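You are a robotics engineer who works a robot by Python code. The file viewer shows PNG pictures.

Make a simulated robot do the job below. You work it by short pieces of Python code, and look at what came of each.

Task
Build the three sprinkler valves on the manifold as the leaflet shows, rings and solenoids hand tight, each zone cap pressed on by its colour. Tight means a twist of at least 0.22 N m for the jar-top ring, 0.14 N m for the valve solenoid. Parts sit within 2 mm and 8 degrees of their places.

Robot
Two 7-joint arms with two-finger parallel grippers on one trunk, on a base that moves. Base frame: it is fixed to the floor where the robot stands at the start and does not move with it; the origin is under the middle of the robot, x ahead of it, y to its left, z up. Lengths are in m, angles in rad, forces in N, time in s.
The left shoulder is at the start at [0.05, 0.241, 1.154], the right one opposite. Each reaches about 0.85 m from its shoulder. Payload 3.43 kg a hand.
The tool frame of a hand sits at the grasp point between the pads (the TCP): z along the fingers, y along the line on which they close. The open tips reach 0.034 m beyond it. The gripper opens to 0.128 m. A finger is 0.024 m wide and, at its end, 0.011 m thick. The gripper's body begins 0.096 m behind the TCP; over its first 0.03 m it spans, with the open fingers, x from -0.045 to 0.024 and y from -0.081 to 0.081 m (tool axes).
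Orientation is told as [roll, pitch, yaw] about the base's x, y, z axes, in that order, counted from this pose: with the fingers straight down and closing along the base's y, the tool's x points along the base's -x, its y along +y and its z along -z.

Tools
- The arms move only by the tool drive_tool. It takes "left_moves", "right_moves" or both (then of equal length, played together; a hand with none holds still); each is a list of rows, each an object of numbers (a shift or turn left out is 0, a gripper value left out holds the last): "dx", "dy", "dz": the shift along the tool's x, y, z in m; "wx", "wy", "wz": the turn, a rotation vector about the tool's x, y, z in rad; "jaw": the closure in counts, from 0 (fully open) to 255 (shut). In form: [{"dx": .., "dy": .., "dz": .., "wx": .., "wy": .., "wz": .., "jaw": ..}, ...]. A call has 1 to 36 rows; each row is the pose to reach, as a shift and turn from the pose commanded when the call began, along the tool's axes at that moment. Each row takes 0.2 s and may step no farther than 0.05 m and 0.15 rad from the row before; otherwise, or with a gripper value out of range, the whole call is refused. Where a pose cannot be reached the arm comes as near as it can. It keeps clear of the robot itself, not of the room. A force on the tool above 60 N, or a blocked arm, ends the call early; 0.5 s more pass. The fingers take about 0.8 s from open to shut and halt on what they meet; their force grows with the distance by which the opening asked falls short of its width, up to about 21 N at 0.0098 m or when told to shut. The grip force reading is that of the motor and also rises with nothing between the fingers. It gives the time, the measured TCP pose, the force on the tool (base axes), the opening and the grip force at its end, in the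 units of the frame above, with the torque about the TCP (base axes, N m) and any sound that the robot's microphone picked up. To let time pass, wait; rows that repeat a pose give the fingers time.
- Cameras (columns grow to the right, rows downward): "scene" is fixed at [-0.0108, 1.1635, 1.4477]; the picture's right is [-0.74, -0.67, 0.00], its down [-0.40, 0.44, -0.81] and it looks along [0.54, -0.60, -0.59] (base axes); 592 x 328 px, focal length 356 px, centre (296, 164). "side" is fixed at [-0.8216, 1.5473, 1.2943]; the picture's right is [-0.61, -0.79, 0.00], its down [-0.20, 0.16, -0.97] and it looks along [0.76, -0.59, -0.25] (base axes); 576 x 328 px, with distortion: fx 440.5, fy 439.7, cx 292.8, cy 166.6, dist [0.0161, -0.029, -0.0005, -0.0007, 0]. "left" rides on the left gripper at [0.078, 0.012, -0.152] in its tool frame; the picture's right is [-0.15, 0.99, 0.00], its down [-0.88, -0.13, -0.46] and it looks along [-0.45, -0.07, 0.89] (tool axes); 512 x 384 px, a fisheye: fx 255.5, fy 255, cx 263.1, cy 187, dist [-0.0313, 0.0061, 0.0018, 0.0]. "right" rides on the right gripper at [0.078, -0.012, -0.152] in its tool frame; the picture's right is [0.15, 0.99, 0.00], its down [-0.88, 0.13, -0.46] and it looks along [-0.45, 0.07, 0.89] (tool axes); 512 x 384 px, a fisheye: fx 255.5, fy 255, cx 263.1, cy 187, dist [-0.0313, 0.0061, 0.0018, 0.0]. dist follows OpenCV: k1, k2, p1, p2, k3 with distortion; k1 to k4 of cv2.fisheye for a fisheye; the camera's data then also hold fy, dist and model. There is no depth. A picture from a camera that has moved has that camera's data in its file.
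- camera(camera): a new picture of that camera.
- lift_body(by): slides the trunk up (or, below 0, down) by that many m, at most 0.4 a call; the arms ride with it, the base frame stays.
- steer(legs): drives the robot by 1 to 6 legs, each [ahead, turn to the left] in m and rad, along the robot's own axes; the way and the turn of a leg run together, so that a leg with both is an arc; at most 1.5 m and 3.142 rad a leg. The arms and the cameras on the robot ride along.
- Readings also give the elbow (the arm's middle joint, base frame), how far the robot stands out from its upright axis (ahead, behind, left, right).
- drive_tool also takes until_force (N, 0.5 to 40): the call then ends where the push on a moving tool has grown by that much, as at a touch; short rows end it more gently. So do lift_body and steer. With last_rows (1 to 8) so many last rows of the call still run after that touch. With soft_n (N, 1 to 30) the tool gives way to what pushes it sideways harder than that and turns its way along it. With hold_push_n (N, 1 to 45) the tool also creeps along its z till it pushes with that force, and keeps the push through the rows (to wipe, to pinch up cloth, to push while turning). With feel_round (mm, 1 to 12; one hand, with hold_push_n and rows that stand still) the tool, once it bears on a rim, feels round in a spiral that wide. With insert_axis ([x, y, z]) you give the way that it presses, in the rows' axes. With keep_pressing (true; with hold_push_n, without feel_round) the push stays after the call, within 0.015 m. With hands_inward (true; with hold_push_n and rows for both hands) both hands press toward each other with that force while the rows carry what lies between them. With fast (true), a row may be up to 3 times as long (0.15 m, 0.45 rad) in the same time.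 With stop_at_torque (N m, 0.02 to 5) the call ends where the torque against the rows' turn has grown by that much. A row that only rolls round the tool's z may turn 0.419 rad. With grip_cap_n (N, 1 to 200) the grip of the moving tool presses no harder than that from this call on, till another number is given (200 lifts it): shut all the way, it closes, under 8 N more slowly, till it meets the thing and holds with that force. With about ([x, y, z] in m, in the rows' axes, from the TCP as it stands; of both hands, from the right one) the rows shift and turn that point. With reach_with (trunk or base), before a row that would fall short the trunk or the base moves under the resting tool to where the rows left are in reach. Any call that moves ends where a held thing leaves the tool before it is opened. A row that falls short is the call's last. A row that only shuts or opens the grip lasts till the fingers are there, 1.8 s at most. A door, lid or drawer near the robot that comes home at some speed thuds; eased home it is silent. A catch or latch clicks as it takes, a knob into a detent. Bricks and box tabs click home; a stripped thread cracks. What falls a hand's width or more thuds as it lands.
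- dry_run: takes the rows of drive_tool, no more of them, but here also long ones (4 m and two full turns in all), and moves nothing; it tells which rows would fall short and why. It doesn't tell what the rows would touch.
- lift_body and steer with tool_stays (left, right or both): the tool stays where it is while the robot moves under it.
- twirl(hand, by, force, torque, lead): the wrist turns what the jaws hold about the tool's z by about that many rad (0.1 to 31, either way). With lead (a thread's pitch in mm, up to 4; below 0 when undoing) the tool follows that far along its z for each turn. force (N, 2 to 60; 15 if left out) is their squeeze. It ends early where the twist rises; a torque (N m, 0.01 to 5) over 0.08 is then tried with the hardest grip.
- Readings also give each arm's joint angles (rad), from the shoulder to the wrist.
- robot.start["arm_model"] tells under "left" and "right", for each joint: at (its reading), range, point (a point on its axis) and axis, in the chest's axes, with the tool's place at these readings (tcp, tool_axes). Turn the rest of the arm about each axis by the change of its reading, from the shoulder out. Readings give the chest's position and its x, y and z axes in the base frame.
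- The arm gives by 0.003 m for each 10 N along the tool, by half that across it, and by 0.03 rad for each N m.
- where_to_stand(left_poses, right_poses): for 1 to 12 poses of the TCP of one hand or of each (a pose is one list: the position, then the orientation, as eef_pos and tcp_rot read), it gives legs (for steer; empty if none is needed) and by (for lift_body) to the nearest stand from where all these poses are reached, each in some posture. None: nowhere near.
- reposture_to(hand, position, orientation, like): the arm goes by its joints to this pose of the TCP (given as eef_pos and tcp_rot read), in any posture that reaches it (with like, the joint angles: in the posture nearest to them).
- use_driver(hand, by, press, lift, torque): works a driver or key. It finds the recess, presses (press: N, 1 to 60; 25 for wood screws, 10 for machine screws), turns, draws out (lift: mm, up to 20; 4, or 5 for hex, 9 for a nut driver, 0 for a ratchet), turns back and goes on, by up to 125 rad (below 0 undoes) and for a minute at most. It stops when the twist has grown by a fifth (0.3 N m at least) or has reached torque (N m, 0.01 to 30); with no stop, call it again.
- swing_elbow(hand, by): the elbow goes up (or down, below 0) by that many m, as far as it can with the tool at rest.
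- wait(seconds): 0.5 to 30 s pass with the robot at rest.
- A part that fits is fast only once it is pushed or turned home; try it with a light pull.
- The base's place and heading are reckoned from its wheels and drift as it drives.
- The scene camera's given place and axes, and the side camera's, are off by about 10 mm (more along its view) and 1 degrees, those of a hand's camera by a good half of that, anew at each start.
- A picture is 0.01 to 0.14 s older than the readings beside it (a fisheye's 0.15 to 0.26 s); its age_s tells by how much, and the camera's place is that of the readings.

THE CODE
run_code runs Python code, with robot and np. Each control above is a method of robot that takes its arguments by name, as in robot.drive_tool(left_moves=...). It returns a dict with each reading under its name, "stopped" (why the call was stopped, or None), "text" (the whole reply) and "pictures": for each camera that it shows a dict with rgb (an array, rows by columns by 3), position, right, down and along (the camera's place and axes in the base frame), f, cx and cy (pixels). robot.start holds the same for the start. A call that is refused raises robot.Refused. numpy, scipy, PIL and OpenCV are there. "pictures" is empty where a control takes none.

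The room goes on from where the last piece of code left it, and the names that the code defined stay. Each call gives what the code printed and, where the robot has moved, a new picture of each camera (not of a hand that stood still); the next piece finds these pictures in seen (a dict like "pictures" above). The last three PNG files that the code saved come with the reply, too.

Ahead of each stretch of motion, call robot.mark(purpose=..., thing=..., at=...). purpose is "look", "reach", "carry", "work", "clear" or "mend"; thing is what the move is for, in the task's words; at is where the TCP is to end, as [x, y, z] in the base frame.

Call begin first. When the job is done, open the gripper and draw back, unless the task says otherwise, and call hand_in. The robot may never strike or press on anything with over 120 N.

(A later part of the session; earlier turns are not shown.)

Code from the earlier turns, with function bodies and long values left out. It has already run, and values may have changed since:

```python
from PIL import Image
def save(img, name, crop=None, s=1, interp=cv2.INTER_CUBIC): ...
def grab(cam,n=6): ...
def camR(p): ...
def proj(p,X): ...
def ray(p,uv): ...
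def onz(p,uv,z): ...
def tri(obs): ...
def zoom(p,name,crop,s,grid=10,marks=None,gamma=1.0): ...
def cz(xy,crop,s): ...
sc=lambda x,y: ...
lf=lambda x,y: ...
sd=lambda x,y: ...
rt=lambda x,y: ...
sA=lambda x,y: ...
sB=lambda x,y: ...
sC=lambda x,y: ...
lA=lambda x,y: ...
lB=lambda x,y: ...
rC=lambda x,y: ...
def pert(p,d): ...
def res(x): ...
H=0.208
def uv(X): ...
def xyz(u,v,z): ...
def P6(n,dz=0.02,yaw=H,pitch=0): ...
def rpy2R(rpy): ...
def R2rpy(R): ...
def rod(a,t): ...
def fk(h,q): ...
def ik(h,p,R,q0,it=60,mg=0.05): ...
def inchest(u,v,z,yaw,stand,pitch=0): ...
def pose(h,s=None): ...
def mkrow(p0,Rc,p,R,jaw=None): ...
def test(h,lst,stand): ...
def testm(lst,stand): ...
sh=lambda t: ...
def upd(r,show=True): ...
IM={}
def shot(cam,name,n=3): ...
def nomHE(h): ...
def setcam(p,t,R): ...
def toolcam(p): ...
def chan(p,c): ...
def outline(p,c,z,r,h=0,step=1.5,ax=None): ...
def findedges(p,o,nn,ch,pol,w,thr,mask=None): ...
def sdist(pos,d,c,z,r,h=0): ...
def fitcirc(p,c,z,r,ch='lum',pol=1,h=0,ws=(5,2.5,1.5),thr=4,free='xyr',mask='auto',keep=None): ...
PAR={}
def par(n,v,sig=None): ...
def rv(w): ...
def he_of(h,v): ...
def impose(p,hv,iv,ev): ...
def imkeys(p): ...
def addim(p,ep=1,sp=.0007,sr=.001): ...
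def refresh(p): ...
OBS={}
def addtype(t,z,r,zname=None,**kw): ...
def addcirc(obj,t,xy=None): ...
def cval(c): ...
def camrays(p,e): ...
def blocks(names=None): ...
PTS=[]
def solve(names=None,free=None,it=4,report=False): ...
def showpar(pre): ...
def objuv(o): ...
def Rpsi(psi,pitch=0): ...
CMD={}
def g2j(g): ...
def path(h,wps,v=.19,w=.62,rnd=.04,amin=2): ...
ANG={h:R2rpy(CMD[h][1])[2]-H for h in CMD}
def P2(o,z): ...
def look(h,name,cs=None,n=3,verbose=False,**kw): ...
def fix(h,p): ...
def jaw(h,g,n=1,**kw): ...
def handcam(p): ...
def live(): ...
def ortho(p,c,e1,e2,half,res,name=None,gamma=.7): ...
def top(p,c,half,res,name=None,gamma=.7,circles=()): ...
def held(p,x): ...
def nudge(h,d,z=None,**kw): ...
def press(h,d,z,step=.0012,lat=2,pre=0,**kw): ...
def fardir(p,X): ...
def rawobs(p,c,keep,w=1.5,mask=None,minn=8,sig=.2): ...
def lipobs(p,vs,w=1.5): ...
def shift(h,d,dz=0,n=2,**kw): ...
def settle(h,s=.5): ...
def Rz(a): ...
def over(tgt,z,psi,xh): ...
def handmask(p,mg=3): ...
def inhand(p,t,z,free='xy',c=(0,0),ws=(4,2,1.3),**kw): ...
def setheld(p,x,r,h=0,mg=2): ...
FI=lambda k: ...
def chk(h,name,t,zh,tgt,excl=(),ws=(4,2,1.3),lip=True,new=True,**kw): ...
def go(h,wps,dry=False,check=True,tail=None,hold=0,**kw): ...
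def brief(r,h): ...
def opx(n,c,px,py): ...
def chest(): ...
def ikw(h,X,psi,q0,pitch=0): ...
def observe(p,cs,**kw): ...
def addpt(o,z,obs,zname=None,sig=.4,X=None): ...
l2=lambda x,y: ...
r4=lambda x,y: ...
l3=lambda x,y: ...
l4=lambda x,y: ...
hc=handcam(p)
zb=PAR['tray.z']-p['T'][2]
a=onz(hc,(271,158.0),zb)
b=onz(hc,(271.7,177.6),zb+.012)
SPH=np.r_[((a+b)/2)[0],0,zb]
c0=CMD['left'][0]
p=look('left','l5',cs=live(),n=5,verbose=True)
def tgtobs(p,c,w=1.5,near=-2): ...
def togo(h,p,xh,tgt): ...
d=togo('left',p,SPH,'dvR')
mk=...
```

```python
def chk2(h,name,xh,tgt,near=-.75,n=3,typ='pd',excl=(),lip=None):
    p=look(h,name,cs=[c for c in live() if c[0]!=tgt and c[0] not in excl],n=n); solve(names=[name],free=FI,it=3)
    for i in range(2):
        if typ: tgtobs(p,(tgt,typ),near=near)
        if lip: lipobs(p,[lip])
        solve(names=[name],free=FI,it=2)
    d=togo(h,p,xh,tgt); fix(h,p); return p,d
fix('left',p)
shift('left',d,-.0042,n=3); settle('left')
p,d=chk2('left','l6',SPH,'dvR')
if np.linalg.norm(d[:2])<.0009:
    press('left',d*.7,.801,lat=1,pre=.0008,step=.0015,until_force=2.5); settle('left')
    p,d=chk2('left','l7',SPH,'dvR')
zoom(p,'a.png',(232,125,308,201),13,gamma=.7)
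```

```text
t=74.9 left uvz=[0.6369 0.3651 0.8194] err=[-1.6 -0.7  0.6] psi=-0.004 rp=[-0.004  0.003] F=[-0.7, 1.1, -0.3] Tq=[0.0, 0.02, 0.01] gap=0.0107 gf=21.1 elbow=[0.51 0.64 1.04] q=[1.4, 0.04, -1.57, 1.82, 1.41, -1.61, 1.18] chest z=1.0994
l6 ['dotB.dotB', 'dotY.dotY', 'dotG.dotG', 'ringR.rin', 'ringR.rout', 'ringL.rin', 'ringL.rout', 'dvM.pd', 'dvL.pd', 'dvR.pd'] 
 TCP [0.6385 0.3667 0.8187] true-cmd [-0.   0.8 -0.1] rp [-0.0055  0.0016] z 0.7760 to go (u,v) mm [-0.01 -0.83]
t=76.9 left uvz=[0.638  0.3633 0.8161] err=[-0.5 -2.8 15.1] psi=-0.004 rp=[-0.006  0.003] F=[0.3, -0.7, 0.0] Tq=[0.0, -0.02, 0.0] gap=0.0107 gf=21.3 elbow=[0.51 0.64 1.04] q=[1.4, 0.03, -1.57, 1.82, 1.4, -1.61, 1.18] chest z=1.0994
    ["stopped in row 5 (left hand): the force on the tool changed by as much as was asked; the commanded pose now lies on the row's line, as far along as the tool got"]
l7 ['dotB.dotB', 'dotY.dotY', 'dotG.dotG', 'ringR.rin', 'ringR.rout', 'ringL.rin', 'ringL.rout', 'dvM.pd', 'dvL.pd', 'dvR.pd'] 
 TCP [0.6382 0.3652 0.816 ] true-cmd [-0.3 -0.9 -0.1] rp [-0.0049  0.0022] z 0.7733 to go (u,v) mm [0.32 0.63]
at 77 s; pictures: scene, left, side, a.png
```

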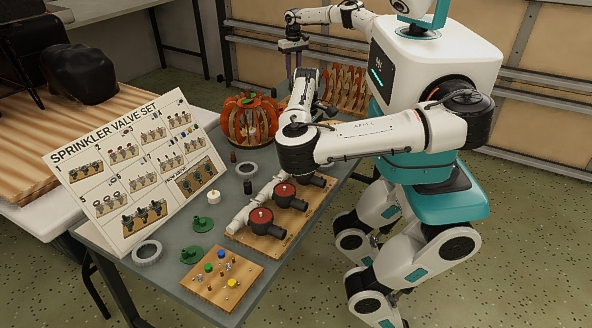

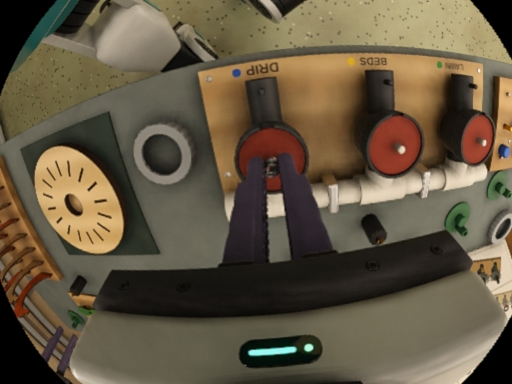

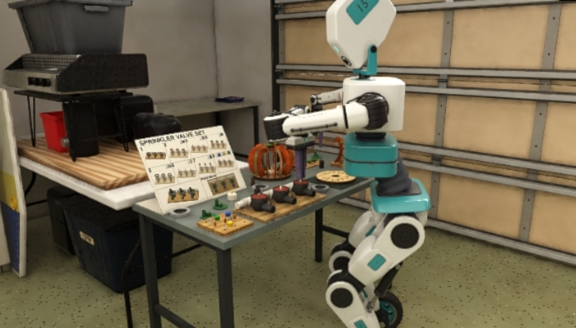

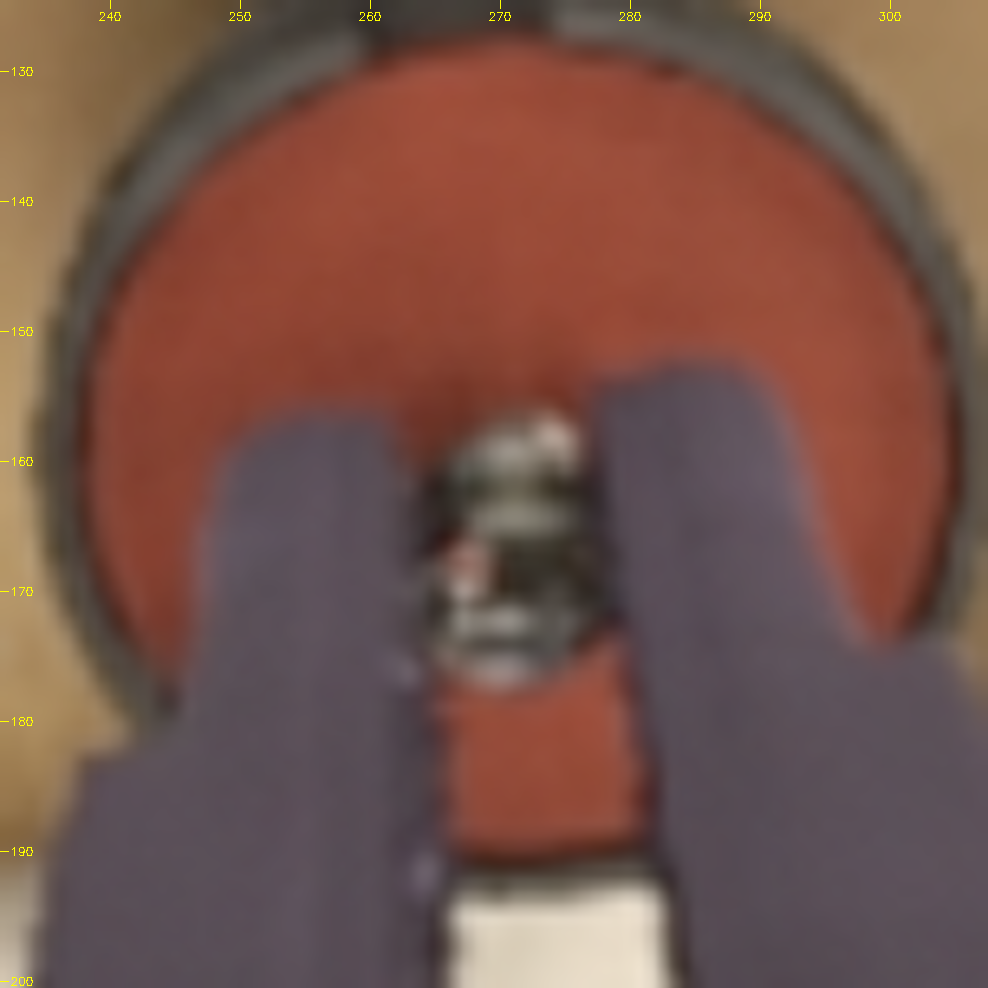

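```python
robot.mark(purpose='work',thing='spring',at=list(over('vR',.805,0,SPH)))
def feel(h,push=4,w=2,n=5,**kw):
    r=upd(robot.drive_tool(**{h+'_moves':[{'dz':0.}]*n},hold_push_n=push,feel_round=w,**kw),False); brief(r,h); CMD[h][0]=pose(h)[0]; return r
feel('left',3,2)
settle('left')
p,d=chk2('left','l8',SPH,'dvR')
zoom(p,'a.png',(232,125,308,201),13,gamma=.7)
```

```text
t=83.5 left uvz=[0.6384 0.364  0.8044] err=[  0.2  -1.2 -11.6] psi=-0.004 rp=[0.002 0.005] F=[0.3, -0.1, 0.2] Tq=[0.03, 0.02, -0.02] gap=0.0107 gf=20.8 elbow=[0.51 0.64 1.03] q=[1.38, 0.02, -1.59, 1.8, 1.38, -1.6, 1.18] chest z=1.0994
    ['the left tool went since the first touch: [0.0016, 0.0006, -0.0121]', 'stopped in row 5 (left hand): it sank and bears again, or is held from two sides; the commanded pose is now the measured one']
l8 ['dotB.dotB', 'dotY.dotY', 'dotG.dotG', 'ringR.rin', 'ringR.rout', 'ringL.rin', 'ringL.rout', 'dvM.pd', 'dvL.pd', 'dvR.pd'] 
 TCP [0.6396 0.3649 0.804 ] true-cmd [ 1.1  0.9 -0.4] rp [0.0018 0.0054] z 0.7613 to go (u,v) mm [-0.92  0.63]
at 84 s; pictures: scene, left, side, a.png
```

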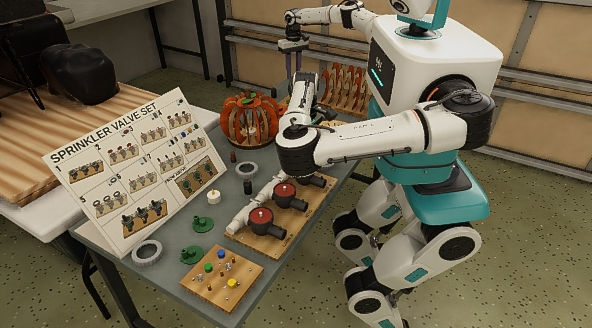

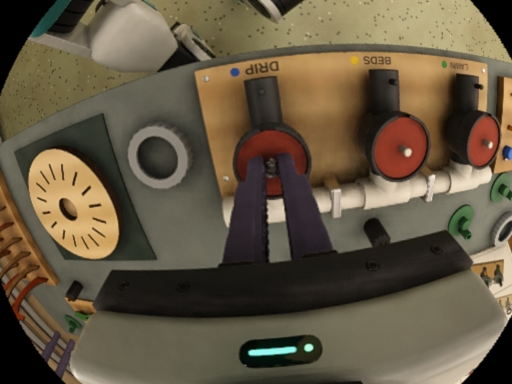

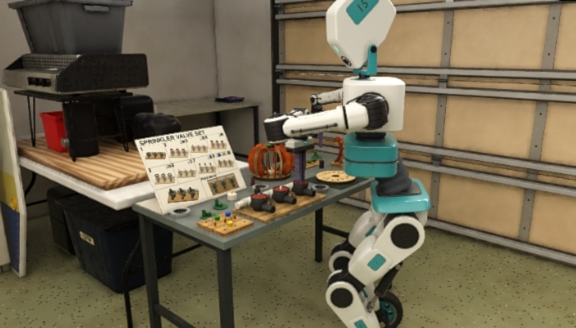

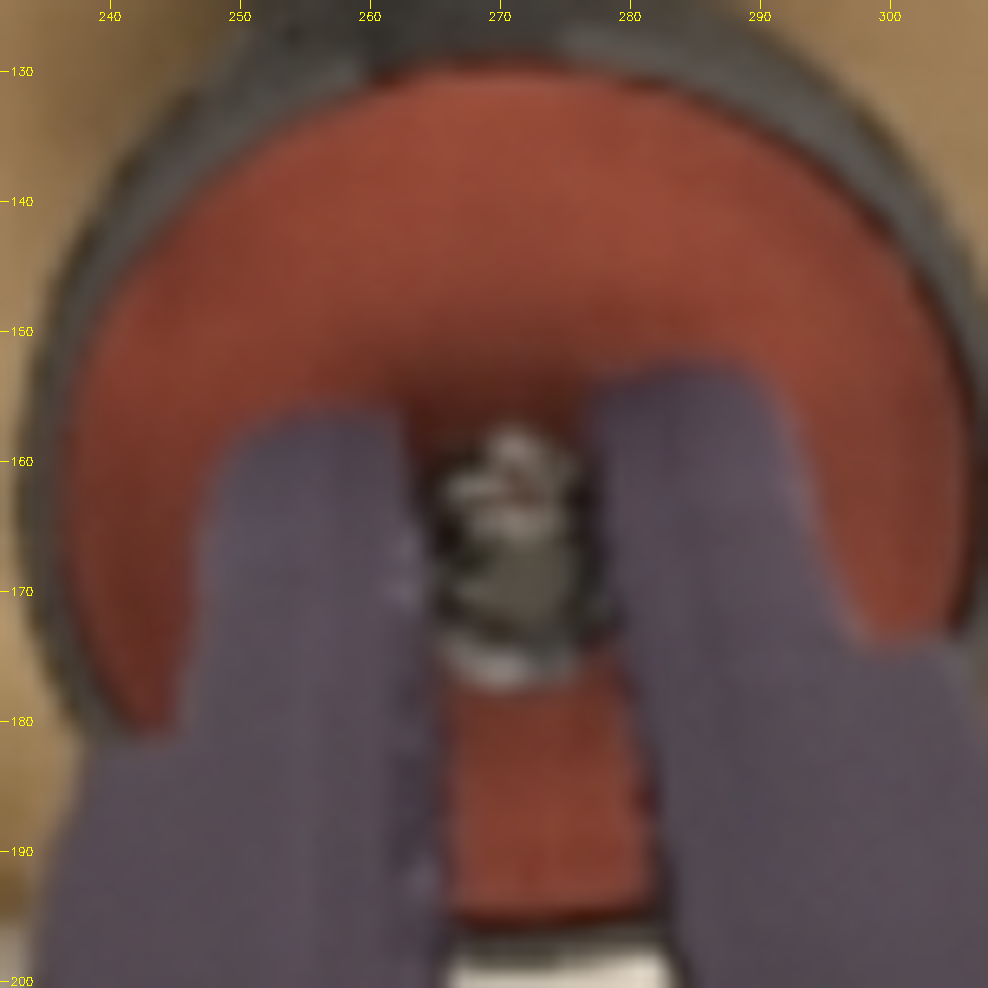

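```python
def resync(h,p): CMD[h]=[p['T'].copy(),p['RT'].copy()]
def path(h,wps,v=.19,w=.62,rnd=.04,amin=2,_p=path):
    return _p(h,wps,v,w,rnd,amin)
resync('left',p)
robot.mark(purpose='clear',thing='spring',at=list(P2('vR',.84)))
jaw('left',.018)
robot.mark(purpose='reach',thing='spring',at=list(P2('sprB',.753)))
c0=CMD['left'][0]
go('left',[(np.r_[c0[:2],.84],0,None),(xyz(.639,.68,.835),-1.35,None),(P2('sprB',.80),-np.pi/2,None),(P2('sprB',.7535),-np.pi/2,None)],rnd=.025,tail=(.015,4))
jaw('left',None)
p=look('left','l9',cs=live(),n=5,verbose=True)
TRAY={**{f'peg{i}':'peg.z' for i in range(1,7)},**{k:'pl.z' for k in('plA','plB','plC')},**{k:'cap.z' for k in('yel','green','blue')}}
mk=np.array([proj(p,P2(o,PAR[z]))[0] for o,z in TRAY.items()])
zoom(p,'a.png',(185,60,365,240),6,gamma=.9,marks=mk)
zoom(p,'b.png',(245,145,295,195),20,gamma=.6,grid=5)
```

```text
t=84.8 left uvz=[0.6384 0.364  0.8044] err=[-1.1 -0.9  0.4] psi=-0.004 rp=[0.002 0.005] F=[0.3, 0.3, 0.2] Tq=[0.0, 0.0, 0.01] gap=0.0176 gf=0.0 elbow=[0.51 0.64 1.03] q=[1.38, 0.02, -1.59, 1.8, 1.38, -1.6, 1.18] chest z=1.0994
t=89.2 left uvz=[0.6386 0.746  0.7535] err=[-0.1 -0.4  0. ] psi=-1.570 rp=[0. 0.] F=[-0.4, 0.4, -0.6] Tq=[-0.02, 0.01, -0.01] gap=0.0176 gf=0.0 elbow=[0.34 0.77 1.04] q=[1.35, 0.71, -1.58, 1.42, 1.43, -1.4, -1.44] chest z=1.0997
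t=90.0 left uvz=[0.6387 0.746  0.7532] err=[-0.  -0.4 -0.3] psi=-1.574 rp=[-0.001 -0.001] F=[0.1, 1.2, -0.3] Tq=[-0.01, 0.02, 0.02] gap=0.011 gf=21.3 elbow=[0.34 0.77 1.04] q=[1.35, 0.71, -1.58, 1.42, 1.43, -1.4, -1.44] chest z=1.0997
   l9 ('ringL', 'rin') ok 85 86 rms 0.13 shift [ 2.7 -0.6] r 25.2
   l9 ('ringL', 'rout') ok 118 123 rms 0.16 shift [ 2.6 -0.6] r 36.2
at 90 s; pictures: scene, left, side, a.png, b.png
```

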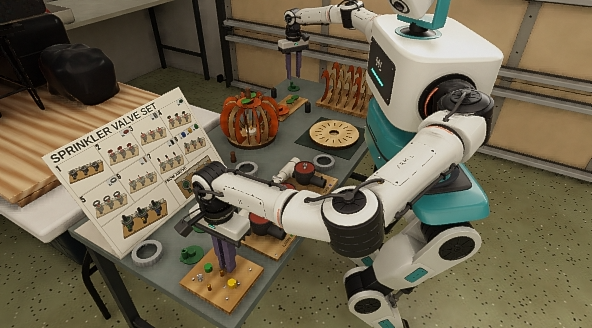

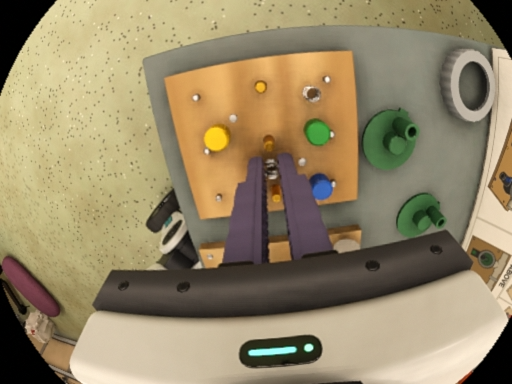

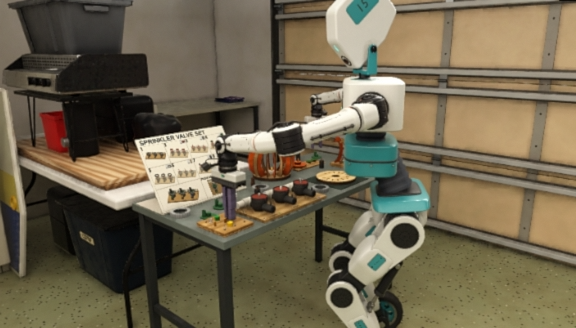

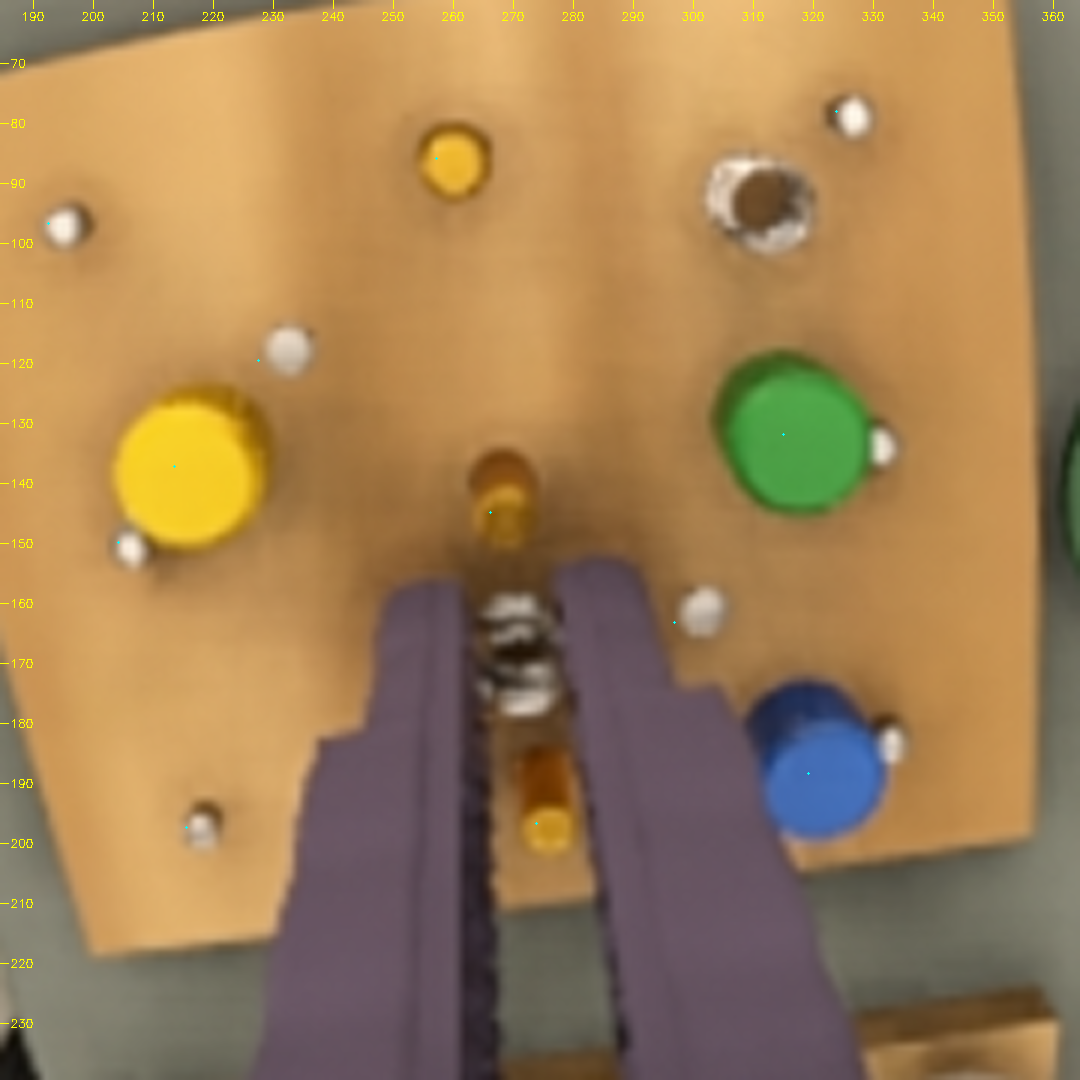

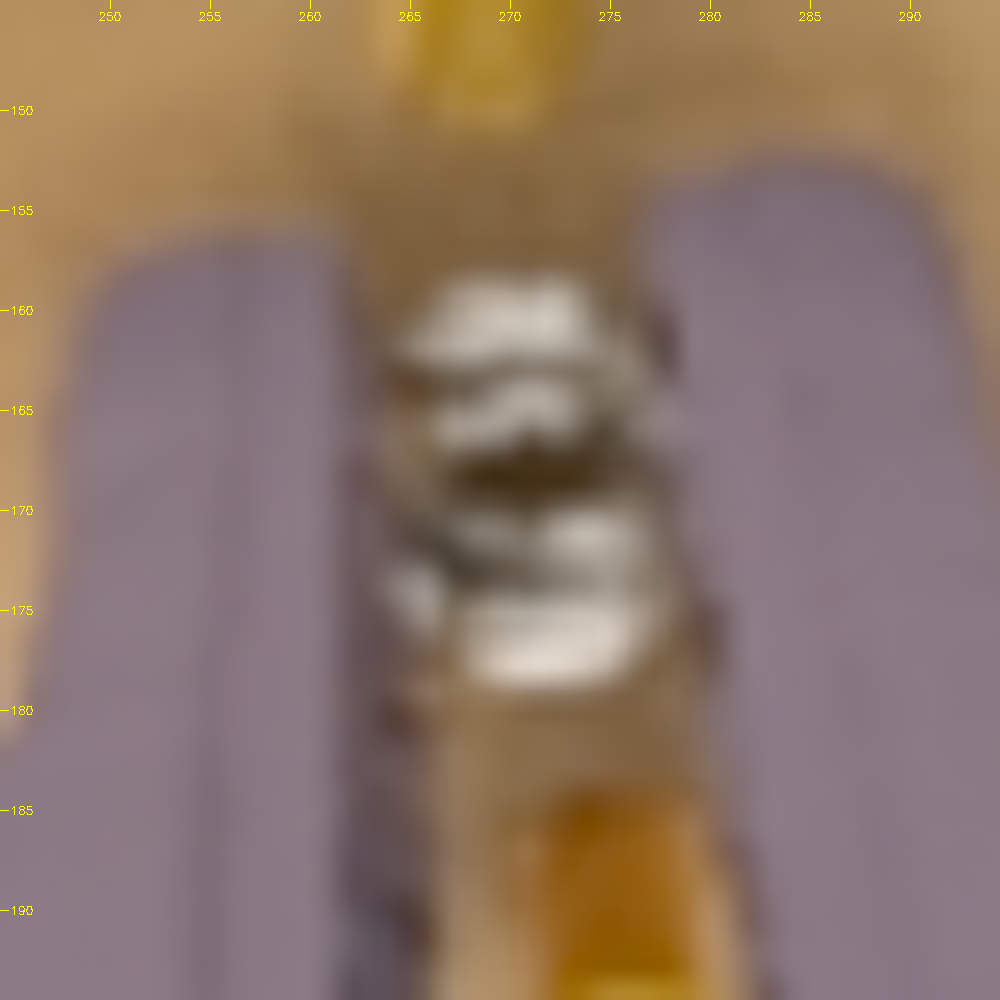

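```python
par('scr.z',.712)
for t in PTS:
    if t[1][0] in('peg4.x','peg5.x'): t[1][2]='scr.z'
TRAY['peg4']=TRAY['peg5']='scr.z'
l9=lambda x,y:cz((x,y),(185,60),6)
for o,px in[('peg1',l9(201,831)),('peg2',l9(130,549)),('peg3',l9(64,227)),('peg4',l9(289,351)),('peg5',l9(702,612)),('peg6',l9(854,117)),('plA',l9(548,829)),('plB',l9(505,519)),('plC',l9(453,163)),('yel',l9(184,475)),('green',l9(799,443)),('blue',l9(822,780))]: addpt(o,0,[('l9',px)],TRAY[o])
addpt('sprC',0,[('l9',l9(761,203))],'spr.m')
addtype('bon',.70,.0288,ch='green',pol=1,h=.003,thr=5)
for b in('bon1','bon2','bon3'): addcirc(b,'bon')
solve(it=2)
for n in('l9','r4','r5','r11','l2','l5','r21','r12','r17'): print(n,observe(IM[n],[(b,'bon') for b in('bon1','bon2','bon3')],ws=(3,1.5),maxrms=.4))
solve(it=3,report=6); showpar(['he','peg.z','pl.z','cap.z','tray.z','scr.z','bon.','pd.z','lip.z'])
print('TCP',uv(p['T']),[(o,objuv(o)) for o in('sprC','bon1','bon2','bon3','vR','vM','vL')])
def sprhand(p,near,far):
    hc=handcam(p); zb=.7113-p['T'][2]; a=onz(hc,near,zb); b=onz(hc,far,zb+.012); print('spring in hand',zb,(a+b)/2,b-a); return np.r_[((a+b)/2)[0],0,zb]
SPH=sprhand(p,(270.5,158.4),(271.5,178.9))
robot.mark(purpose='carry',thing='spring',at=list(over('dvM',.804,-np.pi/2,SPH)))
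c0=CMD['left'][0]; ps=-np.pi/2
go('left',[(np.r_[c0[:2],.83],ps,None),(xyz(.639,.62,.845),ps,None),(over('dvM',.842,ps,SPH),ps,None),(over('dvM',.8185,ps,SPH),ps,None)],rnd=.02,tail=(.008,4))
settle('left')
p,d=chk2('left','l10',SPH,'dvM')
zoom(p,'a.png',(232,120,308,196),13,gamma=.7,marks=np.vstack([outline(p,P2('dvM',0),PAR['pd.z'],.004,step=1)[0],outline(handcam(p),SPH[:2],SPH[2]+.012,.006,.012,step=1.5)[0]]))
```

```text
l9 [('bon1', 'bon'), ('bon2', 'bon')]
r4 [('bon2', 'bon')]
r5 [('bon2', 'bon')]
r11 [('bon2', 'bon')]
l2 [('bon1', 'bon'), ('bon2', 'bon')]
l5 [('bon1', 'bon'), ('bon2', 'bon')]
r21 [('bon3', 'bon')]
r12 []
r17 [('bon3', 'bon')]
[(('fin', 'right'), np.float64(3.08)), (('fin', 'right'), np.float64(1.49)), (('fin', 'right'), np.float64(1.46)), (('l0', 'plA.x'), np.float64(0.98)), (('l2', 'sprC.x'), np.float64(0.97)), (('l2', 'sprA.x'), np.float64(0.95))]
he.left.0=1.1±0.3; he.left.1=-7.6±0.2; he.left.2=-0.9±0.7; he.left.3=-4.4±0.4; he.left.4=8.0±0.6; he.left.5=-5.7±0.8; he.right.0=4.5±0.3; he.right.1=5.0±0.2; he.right.2=1.9±0.7; he.right.3=7.0±0.4; he.right.4=-0.3±0.5; he.right.5=-0.2±0.8; lip.z=763.9±0.7; pd.z=762.4±0.7; peg.z=715.7±0.7; pl.z=727.1±0.7; cap.z=724.0±0.7; tray.z=710.7±1.0; scr.z=711.4±0.9; bon.z=701.9±0.7; bon.r=29.1±0.1
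TCP [0.6393 0.746  0.7536] [('sprC', array([0.6767, 0.8017])), ('bon1', array([0.7515, 0.7516])), ('bon2', array([0.7976, 0.6585])), ('bon3', array([ 1.0149, -0.2209])), ('vR', array([0.6378, 0.3653])), ('vM', array([0.6385, 0.483 ])), ('vL', array([0.6393, 0.6007]))]
spring in hand -0.0422501459113247 [ 0.0005 -0.0004 -0.0363] [ 0.0128 -0.0013  0.012 ]
t=93.3 left uvz=[0.6373 0.4837 0.82  ] err=[-0.9  0.   1.5] psi=-1.574 rp=[-0.001 -0.001] F=[-0.4, 0.8, 0.0] Tq=[0.0, 0.01, -0.01] gap=0.0104 gf=21.2 elbow=[0.45 0.71 1.06] q=[1.45, 0.35, -1.57, 1.88, 1.45, -1.56, -0.64] chest z=1.0965
l10 ['dotY.dotY', 'dotG.dotG', 'ringM.rin', 'ringM.rout', 'dvL.pd', 'dvM.pd'] 
 TCP [0.6394 0.4832 0.8194] true-cmd [ 1.1 -0.5  0.9] rp [0.0007 0.0005] z 0.7772 to go (u,v) mm [-1.16  0.49]
at 94 s; pictures: scene, left, side, a.png
```

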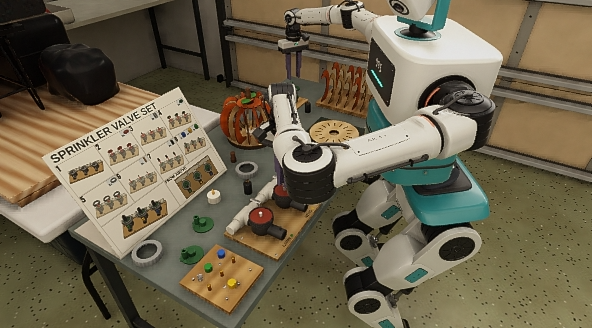

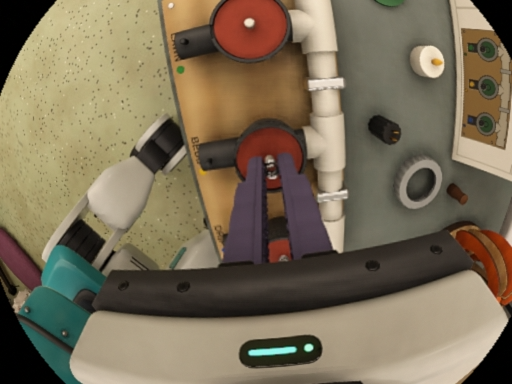

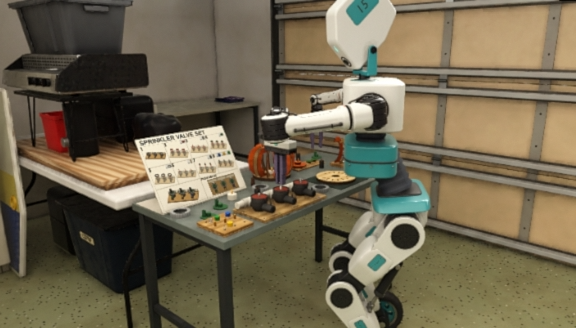

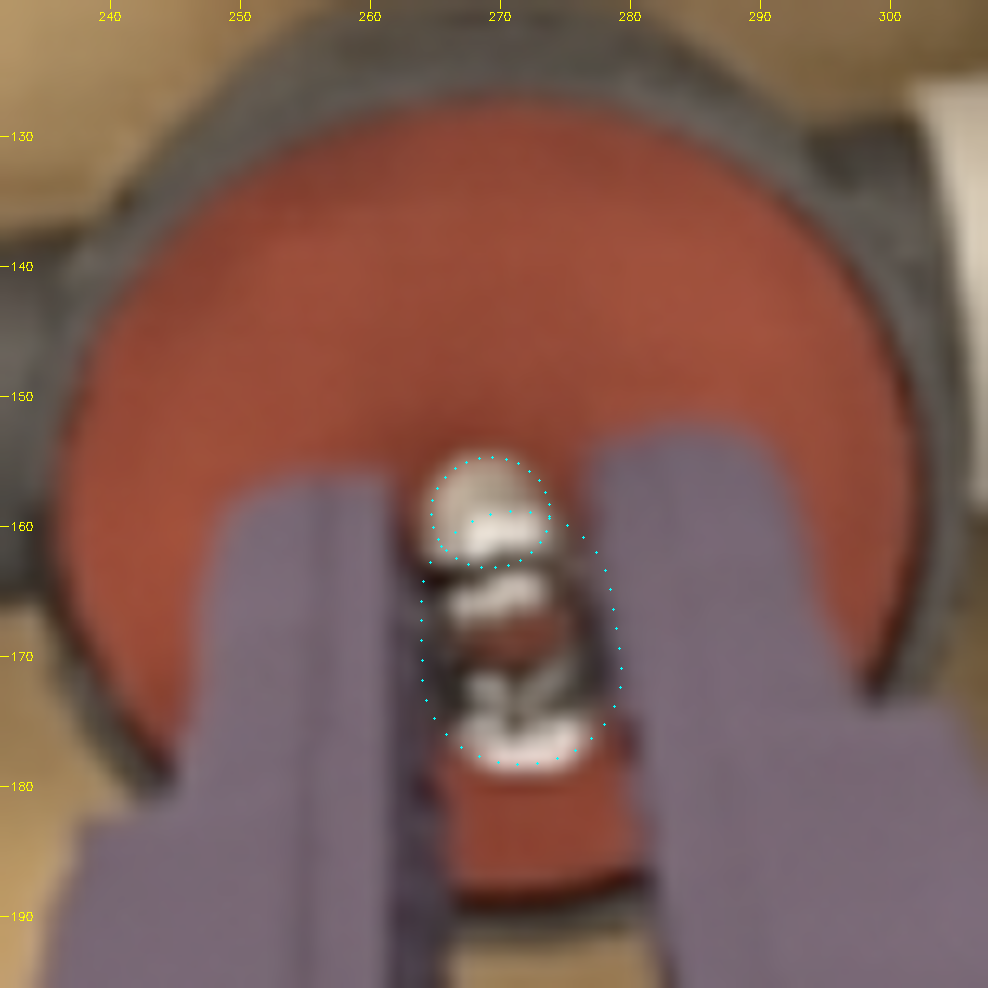

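```python
def insert(h,d,zseat,k=.85,pre=.001,push=3,w=2,step=.0015,uf=2.5,tol=.0025):
    press(h,d*k,zseat-.003,lat=1,pre=pre,step=step,until_force=uf)
    z=pose(h)[0][2]; felt=False
    if z>zseat+tol: print('caught at %.4f, seat %.4f'%(z,zseat)); feel(h,push,w); felt=True
    settle(h); return felt
felt=insert('left',d,.8047)
p,d=chk2('left','l11',SPH,'dvM')
if felt: resync('left',p)
zoom(p,'a.png',(232,125,308,201),13,gamma=.7)
```

```text
t=96.9 left uvz=[0.6368 0.4825 0.8043] err=[-1.6 -1.1  2.6] psi=-1.571 rp=[0.    0.002] F=[-0.2, 0.1, 0.2] Tq=[0.02, 0.02, 0.0] gap=0.0104 gf=20.6 elbow=[0.44 0.71 1.05] q=[1.42, 0.36, -1.6, 1.87, 1.42, -1.54, -0.64] chest z=1.0965
    ["stopped in row 13 (left hand): the force on the tool changed by as much as was asked; the commanded pose now lies on the row's line, as far along as the tool got"]
l11 ['dotY.dotY', 'dotG.dotG', 'ringM.rin', 'ringM.rout', 'dvL.pd', 'dvM.pd'] 
 TCP [0.6379 0.4834 0.8041] true-cmd [-0.4 -0.2 -0.2] rp [0.0014 0.001 ] z 0.7618 to go (u,v) mm [0.24 0.24]
at 97 s; pictures: scene, left, side, a.png
```

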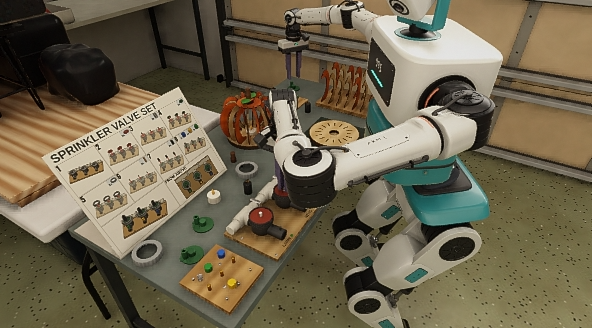

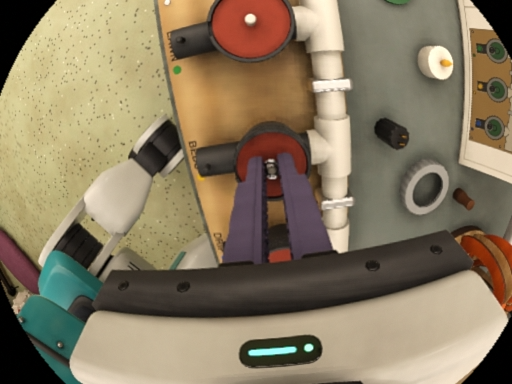

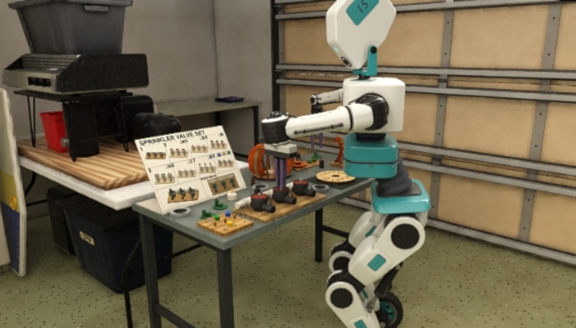

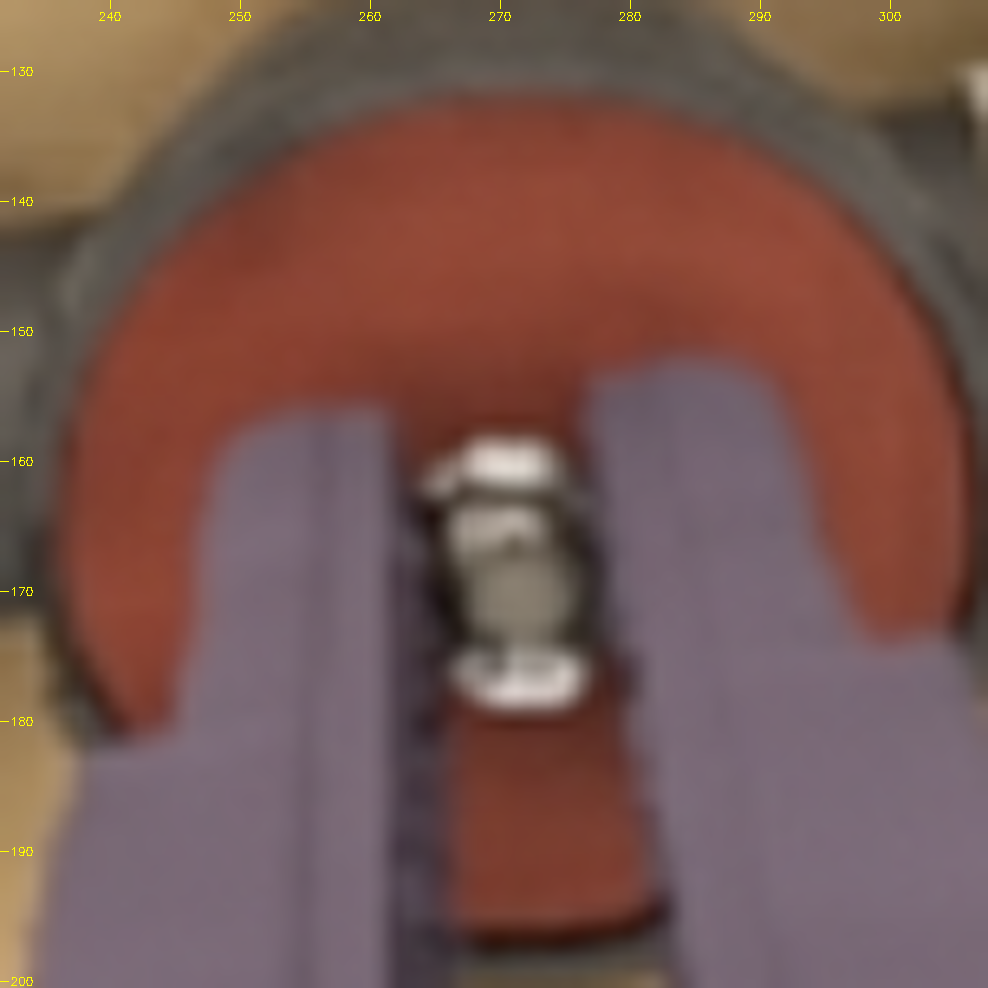

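```python
robot.mark(purpose='clear',thing='spring',at=list(P2('vM',.84)))
jaw('left',.018)
robot.mark(purpose='reach',thing='spring',at=list(P2('sprC',.753)))
c0=CMD['left'][0]; ps=-2.2
go('left',[(np.r_[c0[:2],.84],-np.pi/2,None),(xyz(.665,.72,.835),-2.05,None),(P2('sprC',.80),ps,None),(P2('sprC',.7532),ps,None)],rnd=.025,tail=(.015,4))
jaw('left',None)
p=look('left','l12',cs=live(),n=5,verbose=True); solve(names=['l12'],free=FI); print(uv(p['T']))
zoom(p,'b.png',(245,145,295,195),20,gamma=.6,grid=5)
```

```text
t=98.1 left uvz=[0.6368 0.4825 0.8043] err=[-1.2 -0.9  0.2] psi=-1.571 rp=[0. 0.] F=[0.0, -0.5, -0.3] Tq=[-0.01, 0.0, 0.03] gap=0.0177 gf=0.1 elbow=[0.44 0.71 1.05] q=[1.42, 0.36, -1.6, 1.87, 1.42, -1.54, -0.64] chest z=1.0965
t=101.6 left uvz=[0.6769 0.801  0.7545] err=[ 0.1 -0.7  1.3] psi=-2.198 rp=[-0.001 -0.001] F=[0.4, 0.1, -0.5] Tq=[-0.03, -0.01, 0.0] gap=0.0177 gf=0.1 elbow=[0.39 0.75 1.04] q=[1.39, 0.57, -1.58, 1.04, 1.49, -1.4, -2.31] chest z=1.0939
t=102.4 left uvz=[0.6761 0.8012 0.7539] err=[-0.6 -0.5  0.7] psi=-2.198 rp=[-0.001 -0.001] F=[-0.2, -0.4, 0.8] Tq=[0.01, -0.04, -0.02] gap=0.011 gf=20.9 elbow=[0.39 0.75 1.04] q=[1.39, 0.57, -1.58, 1.04, 1.49, -1.4, -2.31] chest z=1.094
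   l12 ('ringM', 'rin') ok 24 42 rms 0.07 shift [ 1.5 -1.3] r 24.7
   l12 ('ringM', 'rout') ok 34 59 rms 0.08 shift [ 0.7 -1.5] r 37.0
   l12 ('ringL', 'rin') ok 108 110 rms 0.10 shift [ 0.8 -0.4] r 25.2
   l12 ('ringL', 'rout') ok 121 155 rms 0.16 shift [ 0.8 -0.5] r 36.1
   l12 ('bon1', 'bon') ok 117 126 rms 0.17 shift [ 0.7 -0. ] r 28.5
   l12 ('bon2', 'bon') ok 73 93 rms 0.27 shift [0.4 0.1] r 28.3
[0.6767 0.8009 0.7538]
at 102 s; pictures: scene, left, side, b.png
```

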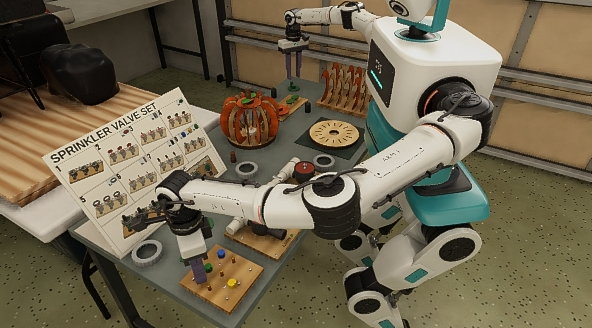

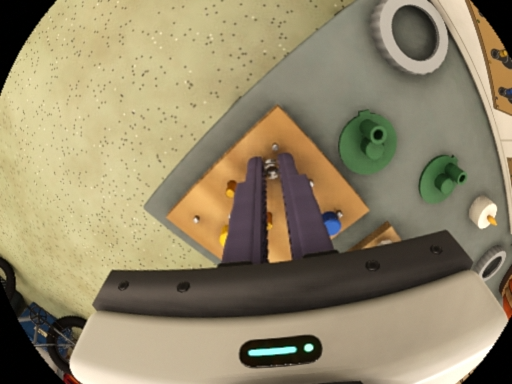

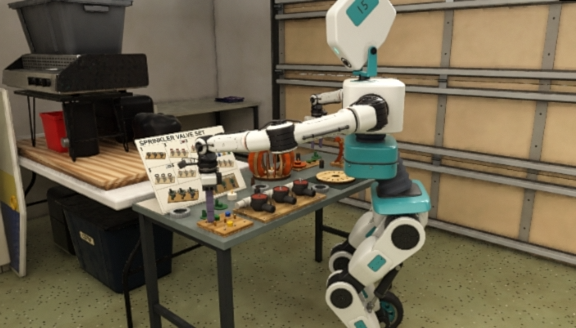

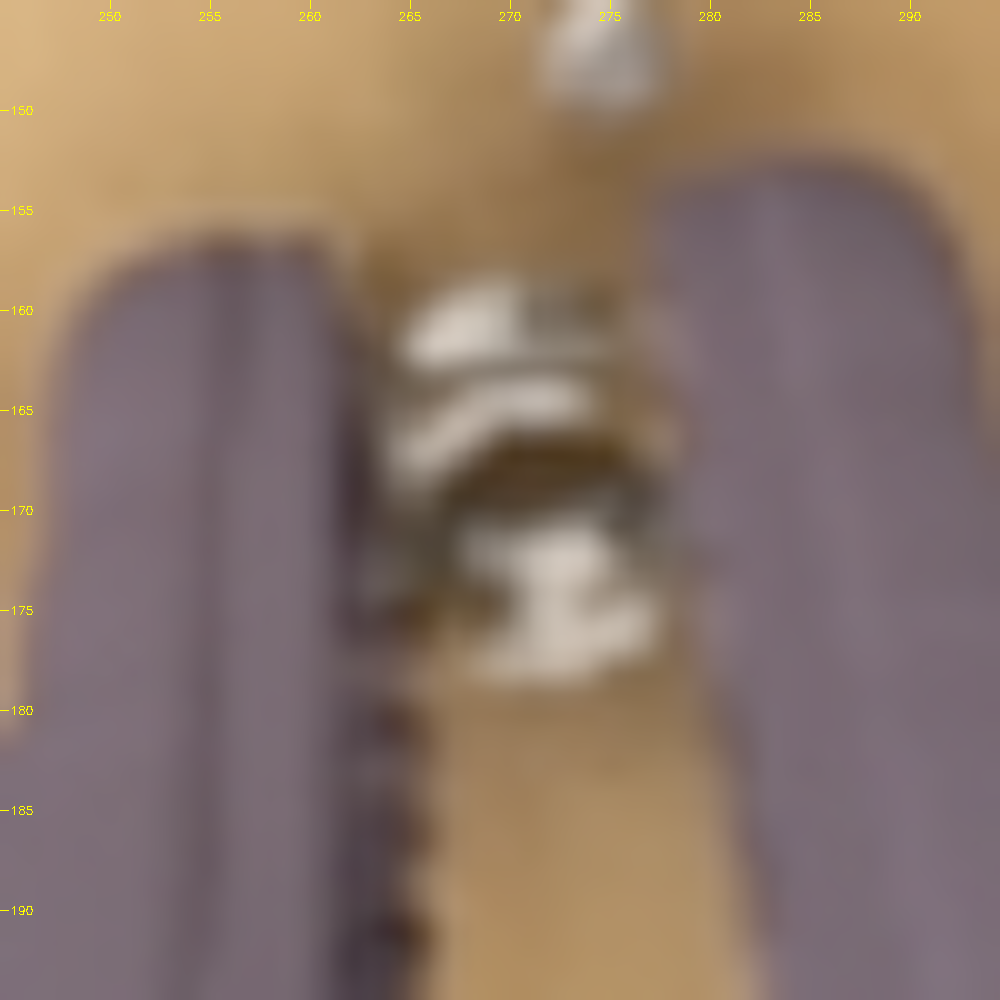

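```python
SPH=sprhand(p,(270.5,158.4),(271.5,178.8)); SPH[1]=-.0002
ps=-2.06
robot.mark(purpose='carry',thing='spring',at=list(over('dvL',.804,ps,SPH)))
c0=CMD['left'][0]
go('left',[(np.r_[c0[:2],.82],-2.2,None),(over('dvL',.842,ps,SPH),ps,None),(over('dvL',.8185,ps,SPH),ps,None)],rnd=.02,tail=(.008,4))
settle('left')
p,d=chk2('left','l13',SPH,'dvL')
assert np.linalg.norm(d[:2])<.0025
felt=insert('left',d,.8047)
p,d=chk2('left','l14',SPH,'dvL')
if felt: resync('left',p)
zoom(p,'a.png',(232,125,308,201),13,gamma=.7)
a=top(IM['l12'],P2('bon1',.702),.045,.00015,gamma=.7); b=top(IM['l9'],P2('bon1',.702),.045,.00015,gamma=.7)
c=top(IM['l14'],P2('bon1',.702),.045,.00015,gamma=.7); d_=top(IM['l14'],P2('bon2',.702),.045,.00015,gamma=.7)
Image.fromarray(np.vstack([np.hstack([a,b]),np.hstack([c,d_])])).save('b.png')
```

```text
spring in hand -0.04248369256696649 [ 0.0006 -0.0004 -0.0365] [ 0.0128 -0.0013  0.012 ]
t=105.3 left uvz=[0.6386 0.6004 0.8177] err=[-1.2 -0.7 -0.8] psi=-2.061 rp=[-0.004  0.002] F=[-0.7, 0.5, 0.8] Tq=[0.01, 0.01, 0.01] gap=0.011 gf=21.4 elbow=[0.38 0.75 1.06] q=[1.47, 0.6, -1.57, 1.79, 1.47, -1.54, -1.46] chest z=1.0959
l13 ['ringM.rin', 'ringM.rout', 'bon2.bon', 'dvL.pd'] 
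 TCP [0.6401 0.6004 0.8189] true-cmd [ 0.2 -0.7  0.4] rp [-0.0042  0.0039] z 0.7764 to go (u,v) mm [-0.14  0.43]
t=107.2 left uvz=[0.6405 0.6011 0.8166] err=[ 0.6  0.3 14.9] psi=-2.061 rp=[-0.004  0.002] F=[-0.1, -0.4, -0.2] Tq=[-0.03, 0.0, 0.0] gap=0.011 gf=20.9 elbow=[0.38 0.75 1.06] q=[1.46, 0.6, -1.57, 1.78, 1.47, -1.54, -1.46] chest z=1.0959
    ["stopped in row 4 (left hand): the force on the tool changed by as much as was asked; the commanded pose now lies on the row's line, as far along as the tool got"]
caught at 0.8166, seat 0.8047
t=111.9 left uvz=[0.6385 0.6002 0.8051] err=[ -1.4  -0.6 -11.5] psi=-2.059 rp=[-0.003 -0.008] F=[0.4, 0.5, 0.6] Tq=[0.04, -0.01, 0.01] gap=0.011 gf=20.9 elbow=[0.38 0.75 1.06] q=[1.44, 0.6, -1.58, 1.78, 1.45, -1.52, -1.47] chest z=1.0958
    ['the left tool went since the first touch: [-0.0011, -0.0006, -0.012]', 'stopped in row 5 (left hand): it sank and bears again, or is held from two sides; the commanded pose is now the measured one']
l14 ['ringM.rin', 'ringM.rout', 'bon2.bon', 'dvL.pd'] 
 TCP [0.6395 0.6008 0.8046] true-cmd [ 1.   0.7 -0.5] rp [-0.0037 -0.0042] z 0.7622 to go (u,v) mm [0.56 0.34]
at 112 s; pictures: scene, left, side, a.png, b.png
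```

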